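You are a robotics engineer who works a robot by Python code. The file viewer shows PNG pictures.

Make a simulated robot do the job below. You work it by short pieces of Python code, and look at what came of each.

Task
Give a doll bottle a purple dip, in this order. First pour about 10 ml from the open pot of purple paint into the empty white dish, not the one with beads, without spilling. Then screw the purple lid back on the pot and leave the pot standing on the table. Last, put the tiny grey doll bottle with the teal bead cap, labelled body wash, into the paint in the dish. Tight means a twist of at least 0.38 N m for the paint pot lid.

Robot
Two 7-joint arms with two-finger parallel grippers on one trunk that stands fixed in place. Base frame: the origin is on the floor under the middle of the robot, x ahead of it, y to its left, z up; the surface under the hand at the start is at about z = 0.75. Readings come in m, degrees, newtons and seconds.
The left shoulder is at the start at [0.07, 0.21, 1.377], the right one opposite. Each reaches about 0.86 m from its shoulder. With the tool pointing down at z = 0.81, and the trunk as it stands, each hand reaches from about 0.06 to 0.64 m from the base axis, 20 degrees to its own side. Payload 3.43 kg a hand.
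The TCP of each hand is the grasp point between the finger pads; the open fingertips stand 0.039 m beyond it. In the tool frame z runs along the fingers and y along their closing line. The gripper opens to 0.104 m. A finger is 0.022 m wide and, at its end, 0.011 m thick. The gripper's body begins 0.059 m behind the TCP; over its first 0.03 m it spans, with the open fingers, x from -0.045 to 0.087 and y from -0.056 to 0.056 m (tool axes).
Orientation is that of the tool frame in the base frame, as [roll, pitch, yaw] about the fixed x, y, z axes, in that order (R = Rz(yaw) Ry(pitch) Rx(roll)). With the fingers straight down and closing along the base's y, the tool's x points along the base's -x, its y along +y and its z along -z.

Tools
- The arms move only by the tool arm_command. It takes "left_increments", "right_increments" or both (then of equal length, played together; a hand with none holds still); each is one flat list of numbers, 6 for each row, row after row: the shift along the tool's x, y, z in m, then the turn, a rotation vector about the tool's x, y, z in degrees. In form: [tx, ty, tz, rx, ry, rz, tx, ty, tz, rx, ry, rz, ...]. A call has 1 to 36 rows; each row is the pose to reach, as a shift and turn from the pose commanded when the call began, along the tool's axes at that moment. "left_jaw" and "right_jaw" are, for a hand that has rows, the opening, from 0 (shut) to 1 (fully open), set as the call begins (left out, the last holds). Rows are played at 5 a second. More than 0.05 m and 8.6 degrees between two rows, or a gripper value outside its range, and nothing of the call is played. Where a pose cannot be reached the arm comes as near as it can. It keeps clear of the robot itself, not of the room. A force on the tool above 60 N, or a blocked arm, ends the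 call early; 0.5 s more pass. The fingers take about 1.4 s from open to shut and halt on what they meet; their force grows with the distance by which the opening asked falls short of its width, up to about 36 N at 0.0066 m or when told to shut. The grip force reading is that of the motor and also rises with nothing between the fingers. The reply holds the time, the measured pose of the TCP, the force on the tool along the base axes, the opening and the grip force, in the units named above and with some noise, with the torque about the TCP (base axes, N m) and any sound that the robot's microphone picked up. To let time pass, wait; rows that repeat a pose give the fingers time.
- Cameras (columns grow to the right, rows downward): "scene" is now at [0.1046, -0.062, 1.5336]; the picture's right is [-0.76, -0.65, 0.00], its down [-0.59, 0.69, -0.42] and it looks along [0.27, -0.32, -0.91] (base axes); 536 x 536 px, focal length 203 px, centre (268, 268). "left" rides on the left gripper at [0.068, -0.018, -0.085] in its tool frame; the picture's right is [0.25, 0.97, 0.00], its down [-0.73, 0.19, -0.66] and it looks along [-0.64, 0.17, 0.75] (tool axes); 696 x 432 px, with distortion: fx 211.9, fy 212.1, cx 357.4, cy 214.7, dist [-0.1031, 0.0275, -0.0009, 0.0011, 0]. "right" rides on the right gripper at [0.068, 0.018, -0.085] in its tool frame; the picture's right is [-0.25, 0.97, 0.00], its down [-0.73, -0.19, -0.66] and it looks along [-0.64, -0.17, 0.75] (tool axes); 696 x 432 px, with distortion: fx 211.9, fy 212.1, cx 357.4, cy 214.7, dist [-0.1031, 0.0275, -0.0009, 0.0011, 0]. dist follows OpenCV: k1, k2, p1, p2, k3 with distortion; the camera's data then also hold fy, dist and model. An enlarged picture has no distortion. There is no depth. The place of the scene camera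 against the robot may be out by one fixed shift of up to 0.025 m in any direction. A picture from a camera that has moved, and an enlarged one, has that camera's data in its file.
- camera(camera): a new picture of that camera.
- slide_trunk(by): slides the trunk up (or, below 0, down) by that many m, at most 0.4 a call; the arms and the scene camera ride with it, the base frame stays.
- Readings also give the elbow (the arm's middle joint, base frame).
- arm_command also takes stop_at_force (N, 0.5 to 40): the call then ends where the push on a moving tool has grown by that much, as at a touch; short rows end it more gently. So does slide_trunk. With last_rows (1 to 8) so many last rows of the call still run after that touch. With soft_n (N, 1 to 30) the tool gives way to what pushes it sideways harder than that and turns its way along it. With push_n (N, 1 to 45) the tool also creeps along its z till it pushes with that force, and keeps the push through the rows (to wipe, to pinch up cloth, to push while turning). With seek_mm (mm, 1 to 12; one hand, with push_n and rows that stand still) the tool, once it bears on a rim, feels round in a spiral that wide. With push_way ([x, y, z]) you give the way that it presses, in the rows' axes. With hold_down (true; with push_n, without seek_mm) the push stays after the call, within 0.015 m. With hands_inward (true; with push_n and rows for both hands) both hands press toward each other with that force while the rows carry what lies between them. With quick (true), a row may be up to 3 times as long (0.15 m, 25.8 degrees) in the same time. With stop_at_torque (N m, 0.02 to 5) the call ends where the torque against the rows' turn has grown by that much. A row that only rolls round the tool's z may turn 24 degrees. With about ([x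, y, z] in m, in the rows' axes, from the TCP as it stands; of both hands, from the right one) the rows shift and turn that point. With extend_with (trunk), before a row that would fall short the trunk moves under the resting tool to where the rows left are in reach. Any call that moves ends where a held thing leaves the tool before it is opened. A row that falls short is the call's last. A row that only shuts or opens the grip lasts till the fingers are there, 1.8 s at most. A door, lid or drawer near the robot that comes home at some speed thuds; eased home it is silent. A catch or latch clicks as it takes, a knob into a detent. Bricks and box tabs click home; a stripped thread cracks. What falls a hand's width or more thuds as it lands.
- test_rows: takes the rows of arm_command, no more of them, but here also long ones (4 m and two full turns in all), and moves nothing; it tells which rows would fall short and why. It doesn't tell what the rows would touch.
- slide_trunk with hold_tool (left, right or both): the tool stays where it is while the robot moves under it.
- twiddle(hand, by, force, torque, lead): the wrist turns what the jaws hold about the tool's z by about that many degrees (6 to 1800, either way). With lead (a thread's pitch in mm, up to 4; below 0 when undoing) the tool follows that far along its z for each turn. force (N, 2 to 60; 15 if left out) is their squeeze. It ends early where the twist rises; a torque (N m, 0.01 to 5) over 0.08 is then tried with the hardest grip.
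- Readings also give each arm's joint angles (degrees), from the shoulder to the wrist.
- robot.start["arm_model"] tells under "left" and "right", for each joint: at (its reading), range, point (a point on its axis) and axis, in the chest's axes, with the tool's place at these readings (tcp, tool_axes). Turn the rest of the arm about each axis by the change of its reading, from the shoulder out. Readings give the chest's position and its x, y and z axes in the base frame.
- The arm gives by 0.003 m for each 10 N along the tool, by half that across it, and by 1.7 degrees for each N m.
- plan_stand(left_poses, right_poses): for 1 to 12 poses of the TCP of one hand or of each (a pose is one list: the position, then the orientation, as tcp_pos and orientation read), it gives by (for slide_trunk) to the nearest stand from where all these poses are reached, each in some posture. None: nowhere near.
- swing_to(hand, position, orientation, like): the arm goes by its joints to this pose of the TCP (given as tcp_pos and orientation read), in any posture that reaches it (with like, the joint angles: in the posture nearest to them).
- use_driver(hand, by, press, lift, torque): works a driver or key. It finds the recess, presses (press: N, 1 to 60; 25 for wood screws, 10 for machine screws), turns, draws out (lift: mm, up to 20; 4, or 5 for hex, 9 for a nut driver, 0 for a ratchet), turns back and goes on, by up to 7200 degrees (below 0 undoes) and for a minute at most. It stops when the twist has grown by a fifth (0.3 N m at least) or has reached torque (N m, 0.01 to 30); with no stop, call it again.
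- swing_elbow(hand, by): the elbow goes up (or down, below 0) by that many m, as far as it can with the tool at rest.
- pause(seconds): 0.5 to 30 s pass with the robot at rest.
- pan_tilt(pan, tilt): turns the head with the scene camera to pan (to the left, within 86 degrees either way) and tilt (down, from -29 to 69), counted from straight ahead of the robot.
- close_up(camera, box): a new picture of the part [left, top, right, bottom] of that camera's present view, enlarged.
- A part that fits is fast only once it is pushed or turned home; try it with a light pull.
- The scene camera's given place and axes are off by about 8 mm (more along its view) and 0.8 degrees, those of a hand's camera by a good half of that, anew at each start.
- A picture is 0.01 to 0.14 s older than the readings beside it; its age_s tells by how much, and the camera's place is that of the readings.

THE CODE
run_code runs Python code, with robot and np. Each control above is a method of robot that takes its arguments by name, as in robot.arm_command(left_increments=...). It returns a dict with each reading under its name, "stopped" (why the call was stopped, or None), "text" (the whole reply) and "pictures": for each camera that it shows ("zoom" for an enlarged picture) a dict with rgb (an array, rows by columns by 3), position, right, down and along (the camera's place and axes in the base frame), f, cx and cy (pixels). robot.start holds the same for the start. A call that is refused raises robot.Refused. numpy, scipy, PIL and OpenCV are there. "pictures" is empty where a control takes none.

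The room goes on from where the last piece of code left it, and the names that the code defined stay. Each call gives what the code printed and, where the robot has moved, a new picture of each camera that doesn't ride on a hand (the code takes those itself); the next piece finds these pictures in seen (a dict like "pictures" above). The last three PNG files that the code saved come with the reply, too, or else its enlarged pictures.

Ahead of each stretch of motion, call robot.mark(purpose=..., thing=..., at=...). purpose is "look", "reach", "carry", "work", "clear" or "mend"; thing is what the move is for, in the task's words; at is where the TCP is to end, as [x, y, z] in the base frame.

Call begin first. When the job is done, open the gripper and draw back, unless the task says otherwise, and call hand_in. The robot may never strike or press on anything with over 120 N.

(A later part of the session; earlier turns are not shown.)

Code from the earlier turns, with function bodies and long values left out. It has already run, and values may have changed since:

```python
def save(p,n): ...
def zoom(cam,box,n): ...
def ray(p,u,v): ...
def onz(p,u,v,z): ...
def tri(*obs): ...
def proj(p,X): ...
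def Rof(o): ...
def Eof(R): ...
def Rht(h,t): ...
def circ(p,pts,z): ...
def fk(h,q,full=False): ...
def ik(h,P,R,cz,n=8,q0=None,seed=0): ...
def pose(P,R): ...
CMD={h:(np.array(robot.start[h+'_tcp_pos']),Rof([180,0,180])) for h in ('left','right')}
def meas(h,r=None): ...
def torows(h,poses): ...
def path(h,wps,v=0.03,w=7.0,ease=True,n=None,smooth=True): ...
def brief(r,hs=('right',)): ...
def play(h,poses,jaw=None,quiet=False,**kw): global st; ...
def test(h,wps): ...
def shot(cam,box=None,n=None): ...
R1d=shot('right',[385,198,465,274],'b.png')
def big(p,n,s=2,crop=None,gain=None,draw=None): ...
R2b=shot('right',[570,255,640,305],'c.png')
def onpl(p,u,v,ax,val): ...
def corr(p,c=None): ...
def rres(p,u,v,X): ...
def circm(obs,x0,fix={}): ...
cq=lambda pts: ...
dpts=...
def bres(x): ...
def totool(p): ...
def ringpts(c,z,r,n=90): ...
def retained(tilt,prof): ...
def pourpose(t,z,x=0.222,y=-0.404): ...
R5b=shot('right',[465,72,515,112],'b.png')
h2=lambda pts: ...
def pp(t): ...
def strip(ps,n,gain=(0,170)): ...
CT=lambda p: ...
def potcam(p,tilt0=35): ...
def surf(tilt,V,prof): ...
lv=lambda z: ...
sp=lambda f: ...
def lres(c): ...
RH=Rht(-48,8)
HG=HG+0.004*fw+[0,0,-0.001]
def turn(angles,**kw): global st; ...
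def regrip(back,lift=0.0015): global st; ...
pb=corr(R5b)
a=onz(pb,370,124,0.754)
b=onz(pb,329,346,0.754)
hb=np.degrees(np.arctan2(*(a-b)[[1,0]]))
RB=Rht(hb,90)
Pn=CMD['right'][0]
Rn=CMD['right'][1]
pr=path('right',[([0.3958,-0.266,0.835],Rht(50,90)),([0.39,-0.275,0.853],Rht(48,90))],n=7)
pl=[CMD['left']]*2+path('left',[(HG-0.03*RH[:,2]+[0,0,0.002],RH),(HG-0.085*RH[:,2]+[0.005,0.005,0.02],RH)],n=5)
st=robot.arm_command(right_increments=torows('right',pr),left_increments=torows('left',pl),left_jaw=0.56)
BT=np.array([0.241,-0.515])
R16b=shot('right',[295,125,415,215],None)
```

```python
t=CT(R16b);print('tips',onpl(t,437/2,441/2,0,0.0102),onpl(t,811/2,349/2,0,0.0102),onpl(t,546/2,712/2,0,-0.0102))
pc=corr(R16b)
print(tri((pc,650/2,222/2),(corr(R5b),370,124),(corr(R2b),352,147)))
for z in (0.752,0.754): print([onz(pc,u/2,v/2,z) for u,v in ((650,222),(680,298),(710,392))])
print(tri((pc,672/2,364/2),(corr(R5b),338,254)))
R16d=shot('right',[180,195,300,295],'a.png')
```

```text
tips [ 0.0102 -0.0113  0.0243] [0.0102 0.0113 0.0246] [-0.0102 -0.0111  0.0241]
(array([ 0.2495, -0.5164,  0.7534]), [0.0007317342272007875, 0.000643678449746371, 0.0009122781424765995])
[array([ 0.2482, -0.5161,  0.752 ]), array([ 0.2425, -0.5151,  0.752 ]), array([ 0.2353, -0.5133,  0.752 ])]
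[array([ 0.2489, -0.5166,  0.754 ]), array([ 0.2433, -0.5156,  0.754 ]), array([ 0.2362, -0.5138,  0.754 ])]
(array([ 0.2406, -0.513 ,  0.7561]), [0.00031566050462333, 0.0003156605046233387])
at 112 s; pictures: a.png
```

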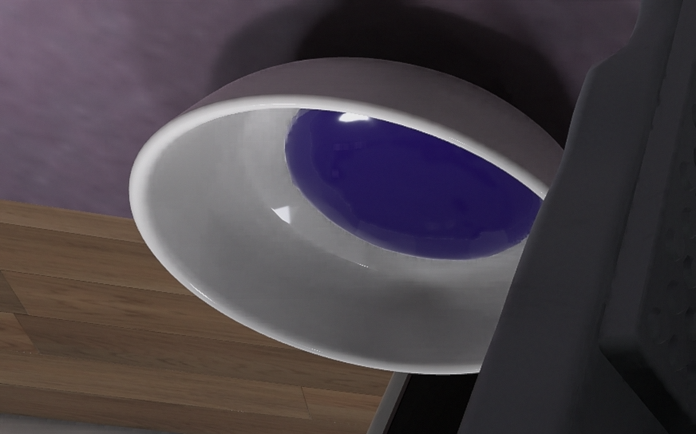

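```python
BT=np.array([0.2412,-0.5156])
play('right',path('right',[([*BT,0.779],RB)],v=0.008),jaw=0.16,quiet=True)
play('right',[(np.array([*BT,z]),RB) for z in (0.777,0.7755,0.7745,0.7738)],stop_at_force=2.5)
R17=shot('right',[300,140,410,220],None);big(R17,'a.png',2,None,(0,170))
```

```text
t 115.1 stopped: stopped in row 4 (right hand): the force on the tool changed by as much as was asked; the commanded pose now lies on the row's line, as far along as the tool got
right [0.239, -0.5131, 0.7736] [-179.9, 0.3, -15.3] F [0.3, 0.2, 1.8] T [-0.04, 0.0, 0.0] w 0.0159 g 0.0 q [75.0, 90.6, -120.7, 107.8, -45.7, -12.4, -62.6] elbow [0.0901, -0.5645, 1.2096]
chest [0.0028, -0.0025, 1.229] ["right joints allow a turn about the tool's z of: [230.0, -110.0]", "stopped in row 4 (right hand): the force on the tool changed by as much as was asked; the commanded pose now lies on the row's line, as far along as the tool got"]
at 115 s; pictures: scene, a.png
```

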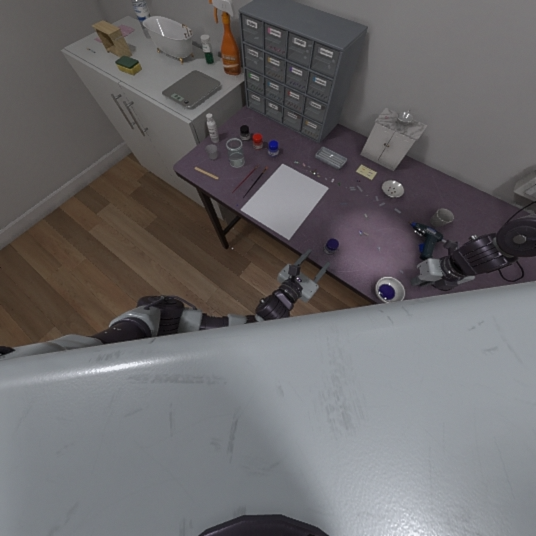

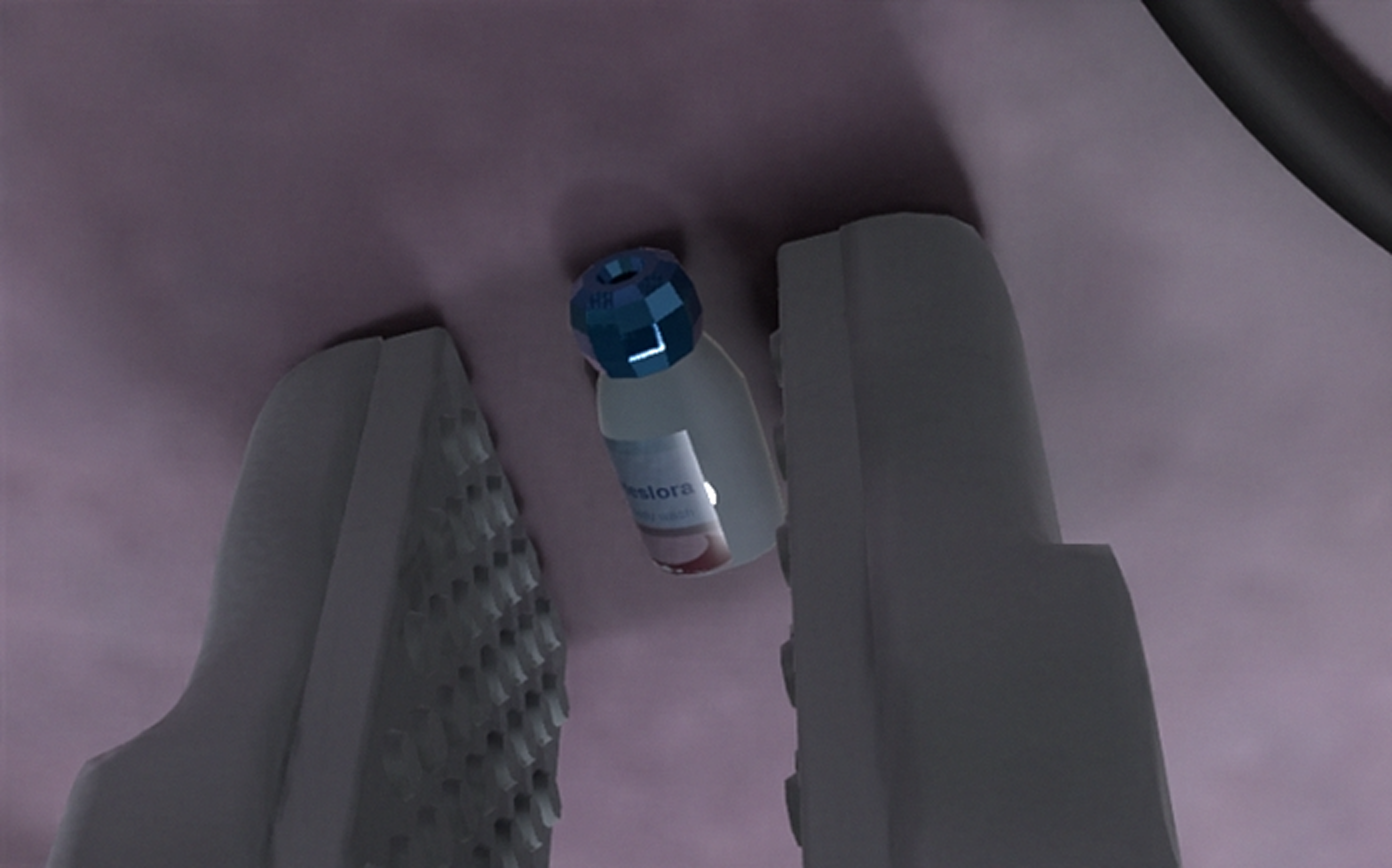

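```python
CMD['right']=(np.array([*BT,0.7742]),RB)
st=robot.arm_command(right_increments=[0,0.0006,0,0,0,0]*3,right_jaw=0.03);brief(st)
CMD['right']=(CMD['right'][0]+RB@np.array([0,0.0006,0]),RB)
R18=shot('right',[300,140,410,220],None)
assert st['right_gripper_width']>0.005
DC=np.array([0.2255,-0.4045])
robot.mark(purpose='carry',thing='grey doll bottle labelled body wash',at=[0.2255,-0.4045,0.782])
play('right',path('right',[([*BT,0.795],RB),([0.238,-0.495,0.82],RB),([0.228,-0.425,0.823],RB),([*DC,0.806],RB)],v=0.016))
R19=shot('right',[300,140,410,220],None);strip([R18,R19],'a.png')
R19d=shot('right',[255,85,455,245],None);big(corr(R19d),'b.png',2,None,(0,190),[(ringpts((0.2253,-0.4034),0.7768,0.0427),(255,255,0))])
```

```text
t 116.3 stopped: None
right [0.2393, -0.5152, 0.7728] [-179.8, 0.4, -15.4] F [0.2, 0.2, 0.0] T [-0.03, -0.02, -0.01] w 0.0083 g 31.1 q [74.9, 90.6, -120.7, 107.4, -45.8, -12.0, -62.9] elbow [0.0874, -0.5641, 1.2078]
chest [0.0027, -0.0025, 1.229] ["right joints allow a turn about the tool's z of: [230.0, -100.0]"]
t 119.2 stopped: None
right [0.2255, -0.4022, 0.8052] [-179.7, 0.4, -15.6] F [0.2, 0.4, 0.5] T [0.0, 0.0, -0.01] w 0.0083 g 19.2 q [72.5, 86.3, -115.7, 130.4, -55.2, -27.0, -38.9] elbow [0.1163, -0.5656, 1.2009]
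chest [0.0028, -0.0021, 1.229] ["right joints allow a turn about the tool's z of: [210.0, -130.0]"]
at 119 s; pictures: scene, a.png, b.png
```

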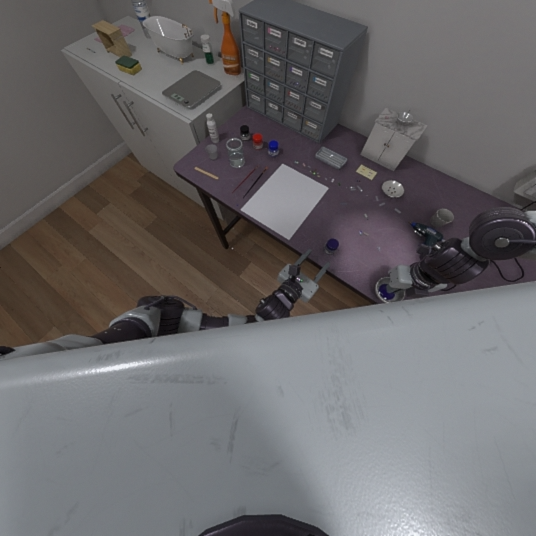

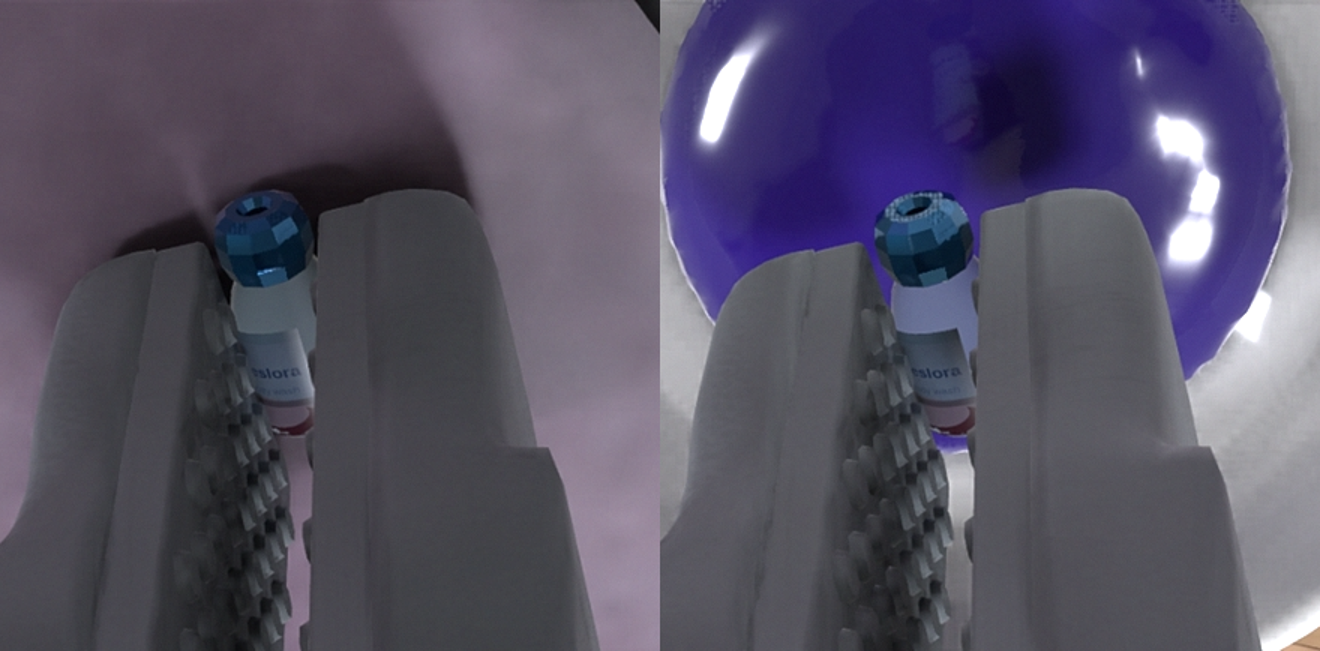

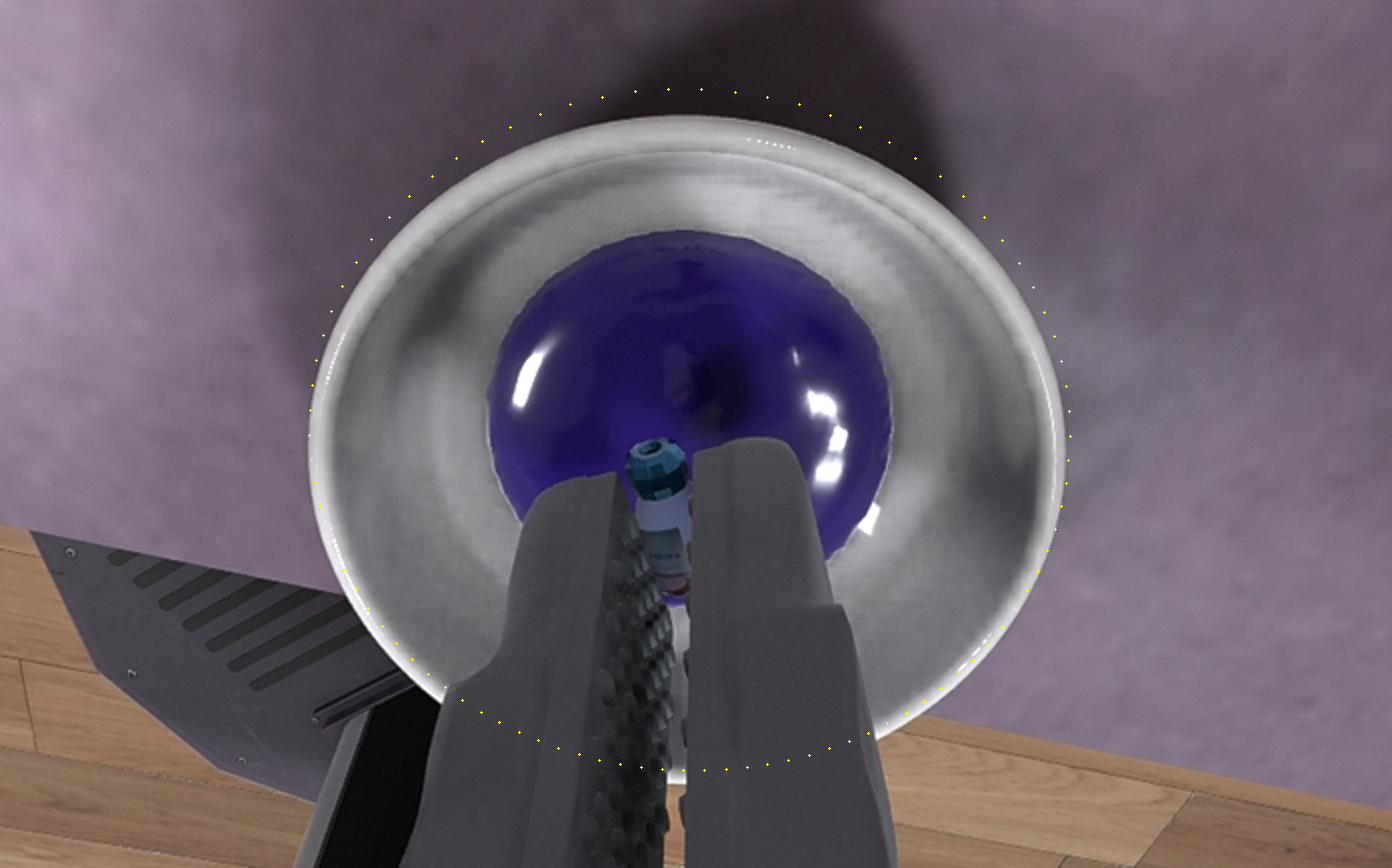

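```python
rim2=circm([(corr(R19d),h2([(680,115),(850,148),(990,255),(1064,440),(1020,610),(880,735),(678,783),(445,700),(345,585),(309,440),(370,270),(510,158)])),(corr(R16d),[(129,190),(150,260),(220,315),(320,357),(440,374),(150,135)]),(corr(R1d),dpts)],[0.225,-0.403,0.777,0.043]);print(rim2)
pl_=[(corr(R19d),h2([(680,230),(790,260),(865,335),(891,430),(870,515),(830,562),(522,520),(488,430),(510,335),(580,258)])),(corr(R16d),[(285,150),(300,190),(350,232),(420,256),(470,258),(520,242),(292,120)])]
print(circm(pl_,[0.225,-0.403,0.76,0.027]),circm(pl_,[0.225,-0.403,0.76,0.027],{0:rim2[0][0],1:rim2[0][1]}))
```

```text
(array([ 0.2262, -0.4033,  0.7812,  0.0414]), 0.00199)
(array([ 0.2244, -0.4028,  0.7604,  0.0257]), 0.00076) (array([ 0.2262, -0.4033,  0.7621,  0.025 ]), 0.00195)
at 119 s; pictures: none, as the robot has not moved
```

```python
DC=np.array([0.225,-0.4052])
robot.mark(purpose='carry',thing='grey doll bottle labelled body wash',at=[0.225,-0.4052,0.787])
play('right',path('right',[([*DC,0.7872],RB)],v=0.006))
robot.mark(purpose='clear',thing='grey doll bottle labelled body wash',at=[0.26,-0.47,0.90])
play('right',[CMD['right']]*3,jaw=0.15)
R20=shot('right',[280,120,430,240],None);big(R20,'a.png',2,None,(0,190))
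```

```text
t 120.9 stopped: None
right [0.2244, -0.4043, 0.7868] [-179.7, 0.4, -15.6] F [-0.5, -0.1, 0.1] T [-0.04, -0.02, 0.0] w 0.0083 g 19.2 q [69.5, 84.6, -117.1, 127.6, -50.2, -28.2, -41.5] elbow [0.1233, -0.5594, 1.1956]
chest [0.0028, -0.0021, 1.229] ["right joints allow a turn about the tool's z of: [210.0, -130.0]"]
t 121.9 stopped: None
right [0.2245, -0.4041, 0.7868] [-179.7, 0.4, -15.5] F [0.2, 0.3, 0.4] T [0.01, 0.02, 0.03] w 0.0156 g 0.1 q [69.5, 84.5, -117.0, 127.6, -50.2, -28.1, -41.5] elbow [0.1229, -0.56, 1.1963]
chest [0.0028, -0.0021, 1.229] ["right joints allow a turn about the tool's z of: [210.0, -130.0]"]
at 122 s; pictures: scene, a.png
```

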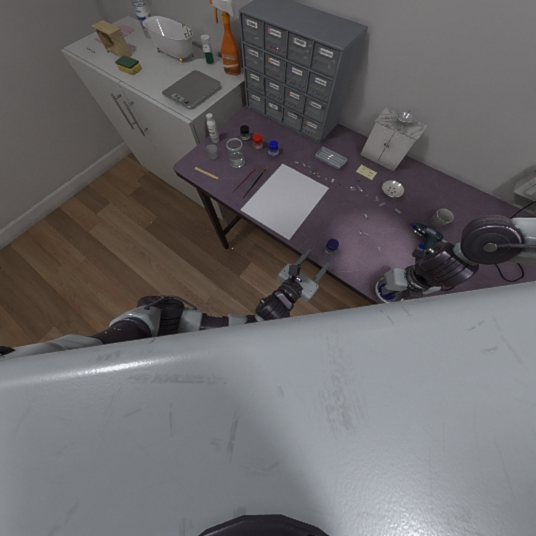

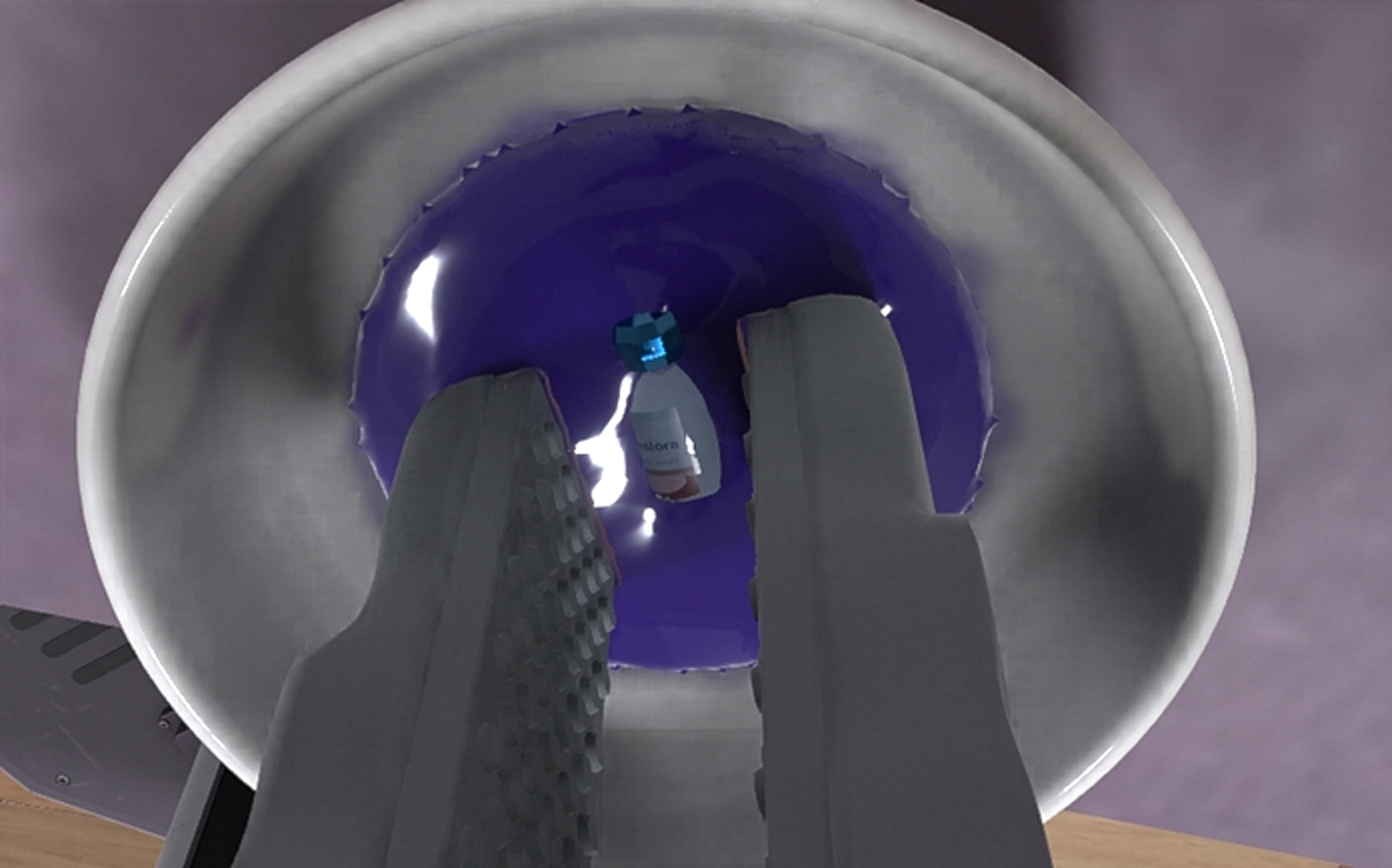

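```python
play('right',path('right',[([*DC,0.825],RB)],v=0.008),quiet=True)
robot.mark(purpose='clear',thing='white dish with the paint',at=[0.29,-0.45,0.89])
test('right',[([0.29,-0.45,0.89],RB)])
pr=path('right',[([0.29,-0.45,0.89],RB)],n=7)
pl=path('left',[(CMD['left'][0]+[0.0,0.045,0.05],RH)],n=7)
st=robot.arm_command(right_increments=torows('right',pr),left_increments=torows('left',pl),left_jaw=1.0,right_jaw=1.0);brief(st,('left','right'))
CMD['right']=pr[-1];CMD['left']=pl[-1]
R21=shot('right',None,None);u,v=proj(corr(R21),[0.225,-0.403,0.765])[0]
R21d=shot('right',[u-70,v-55,u+70,v+55],'a.png')
S9=shot('scene',[310,200,440,330],None);big(S9,'b.png',2)
L12=shot('left',None,None);u,v=proj(corr(L12),[0.395,-0.266,0.77])[0]
L12p=shot('left',[u-60,v-45,u+60,v+45],'c.png')
```

```text
every row is in reach
t 126.0 stopped: None
left [0.3367, -0.1419, 0.8495] [178.4, -81.5, -47.0] F [0.3, 0.0, 0.3] T [-0.01, -0.02, 0.02] w 0.1031 g 0.0 q [28.2, 15.7, -111.5, 107.7, 57.7, -22.9, -162.8] elbow [0.2246, 0.2791, 0.9146]
right [0.2876, -0.4483, 0.8896] [-179.7, 0.2, -15.3] F [0.1, 0.0, -0.1] T [-0.02, -0.01, -0.03] w 0.1035 g 0.0 q [83.8, 89.5, -99.8, 125.7, -76.9, -9.1, -39.5] elbow [0.101, -0.5635, 1.2217]
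chest [0.0028, -0.0035, 1.2278] ["left joints allow a turn about the tool's z of: [10.0, -360.0]", "right joints allow a turn about the tool's z of: [210.0, -130.0]"]
at 126 s; pictures: scene, a.png, b.png, c.png
```

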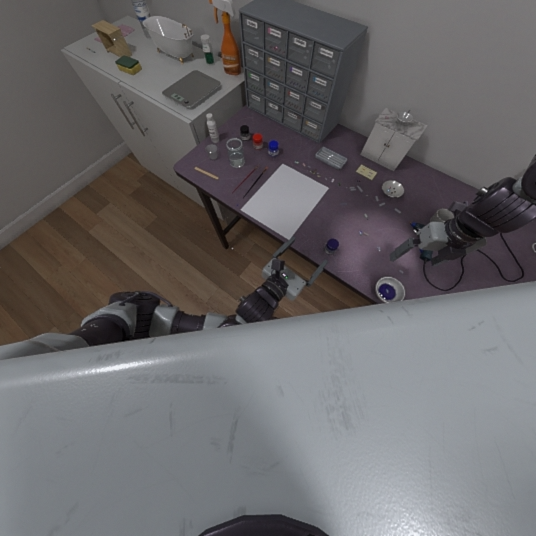

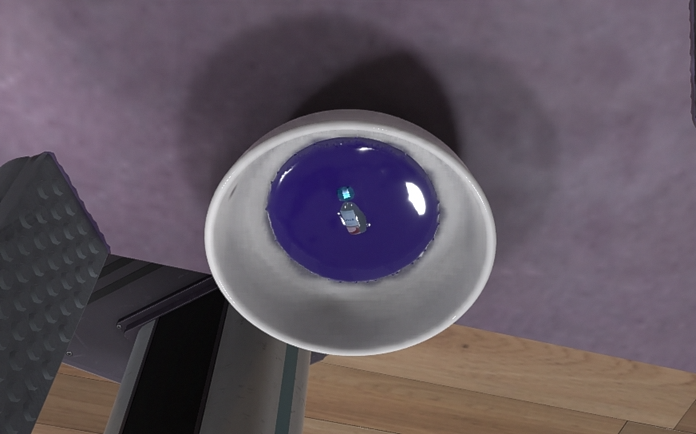

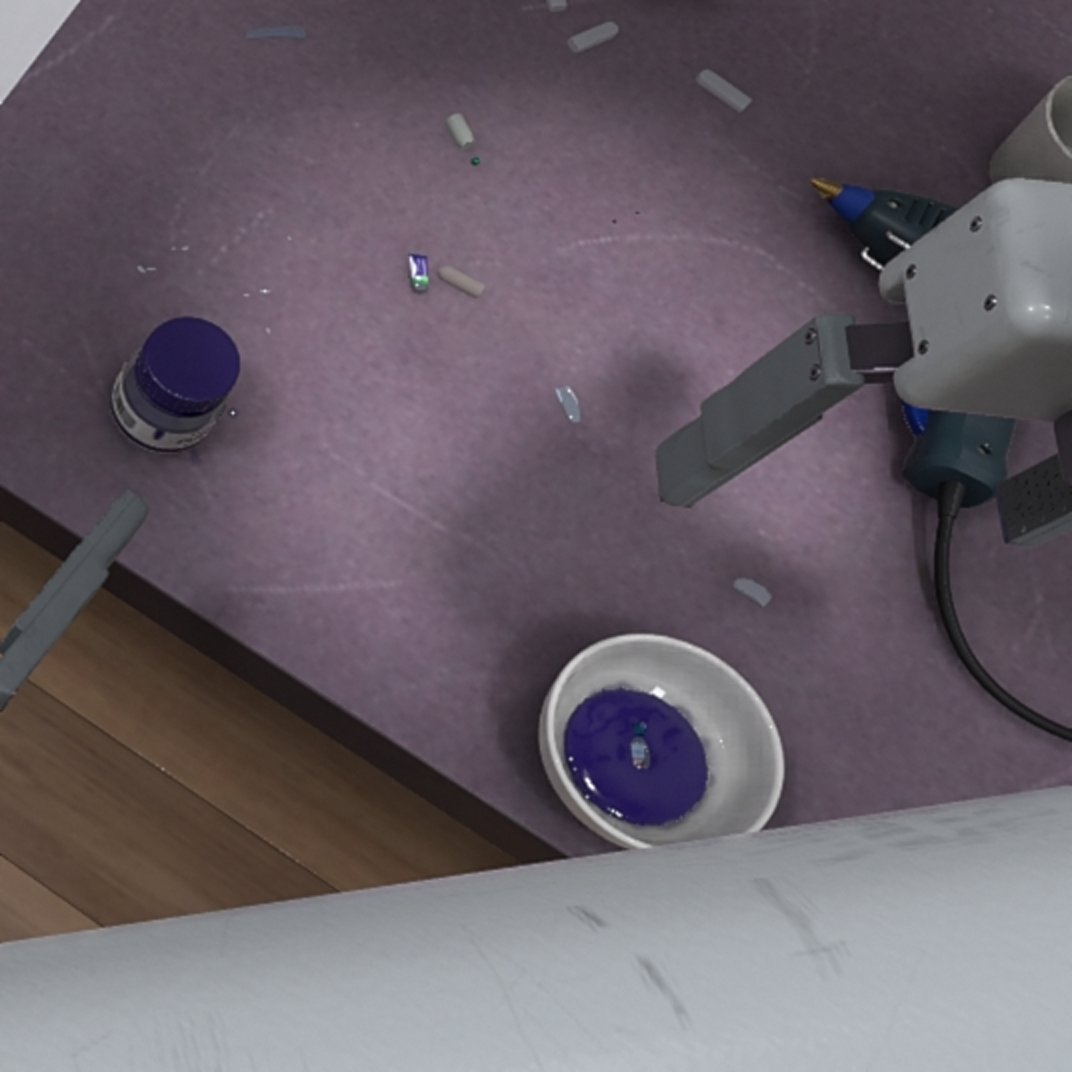

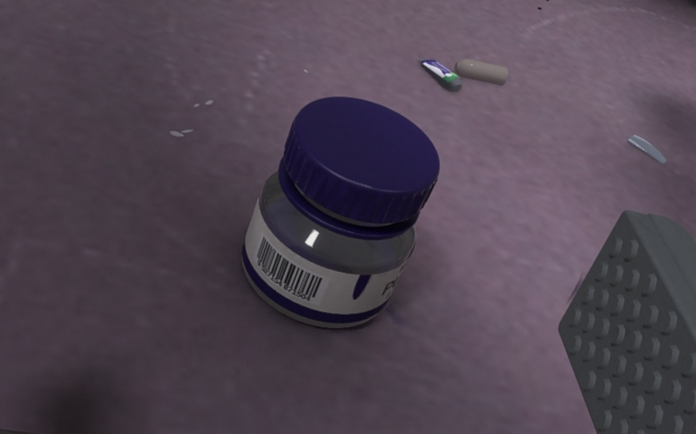

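Request:
hand_in()

```text
Handed in.
```

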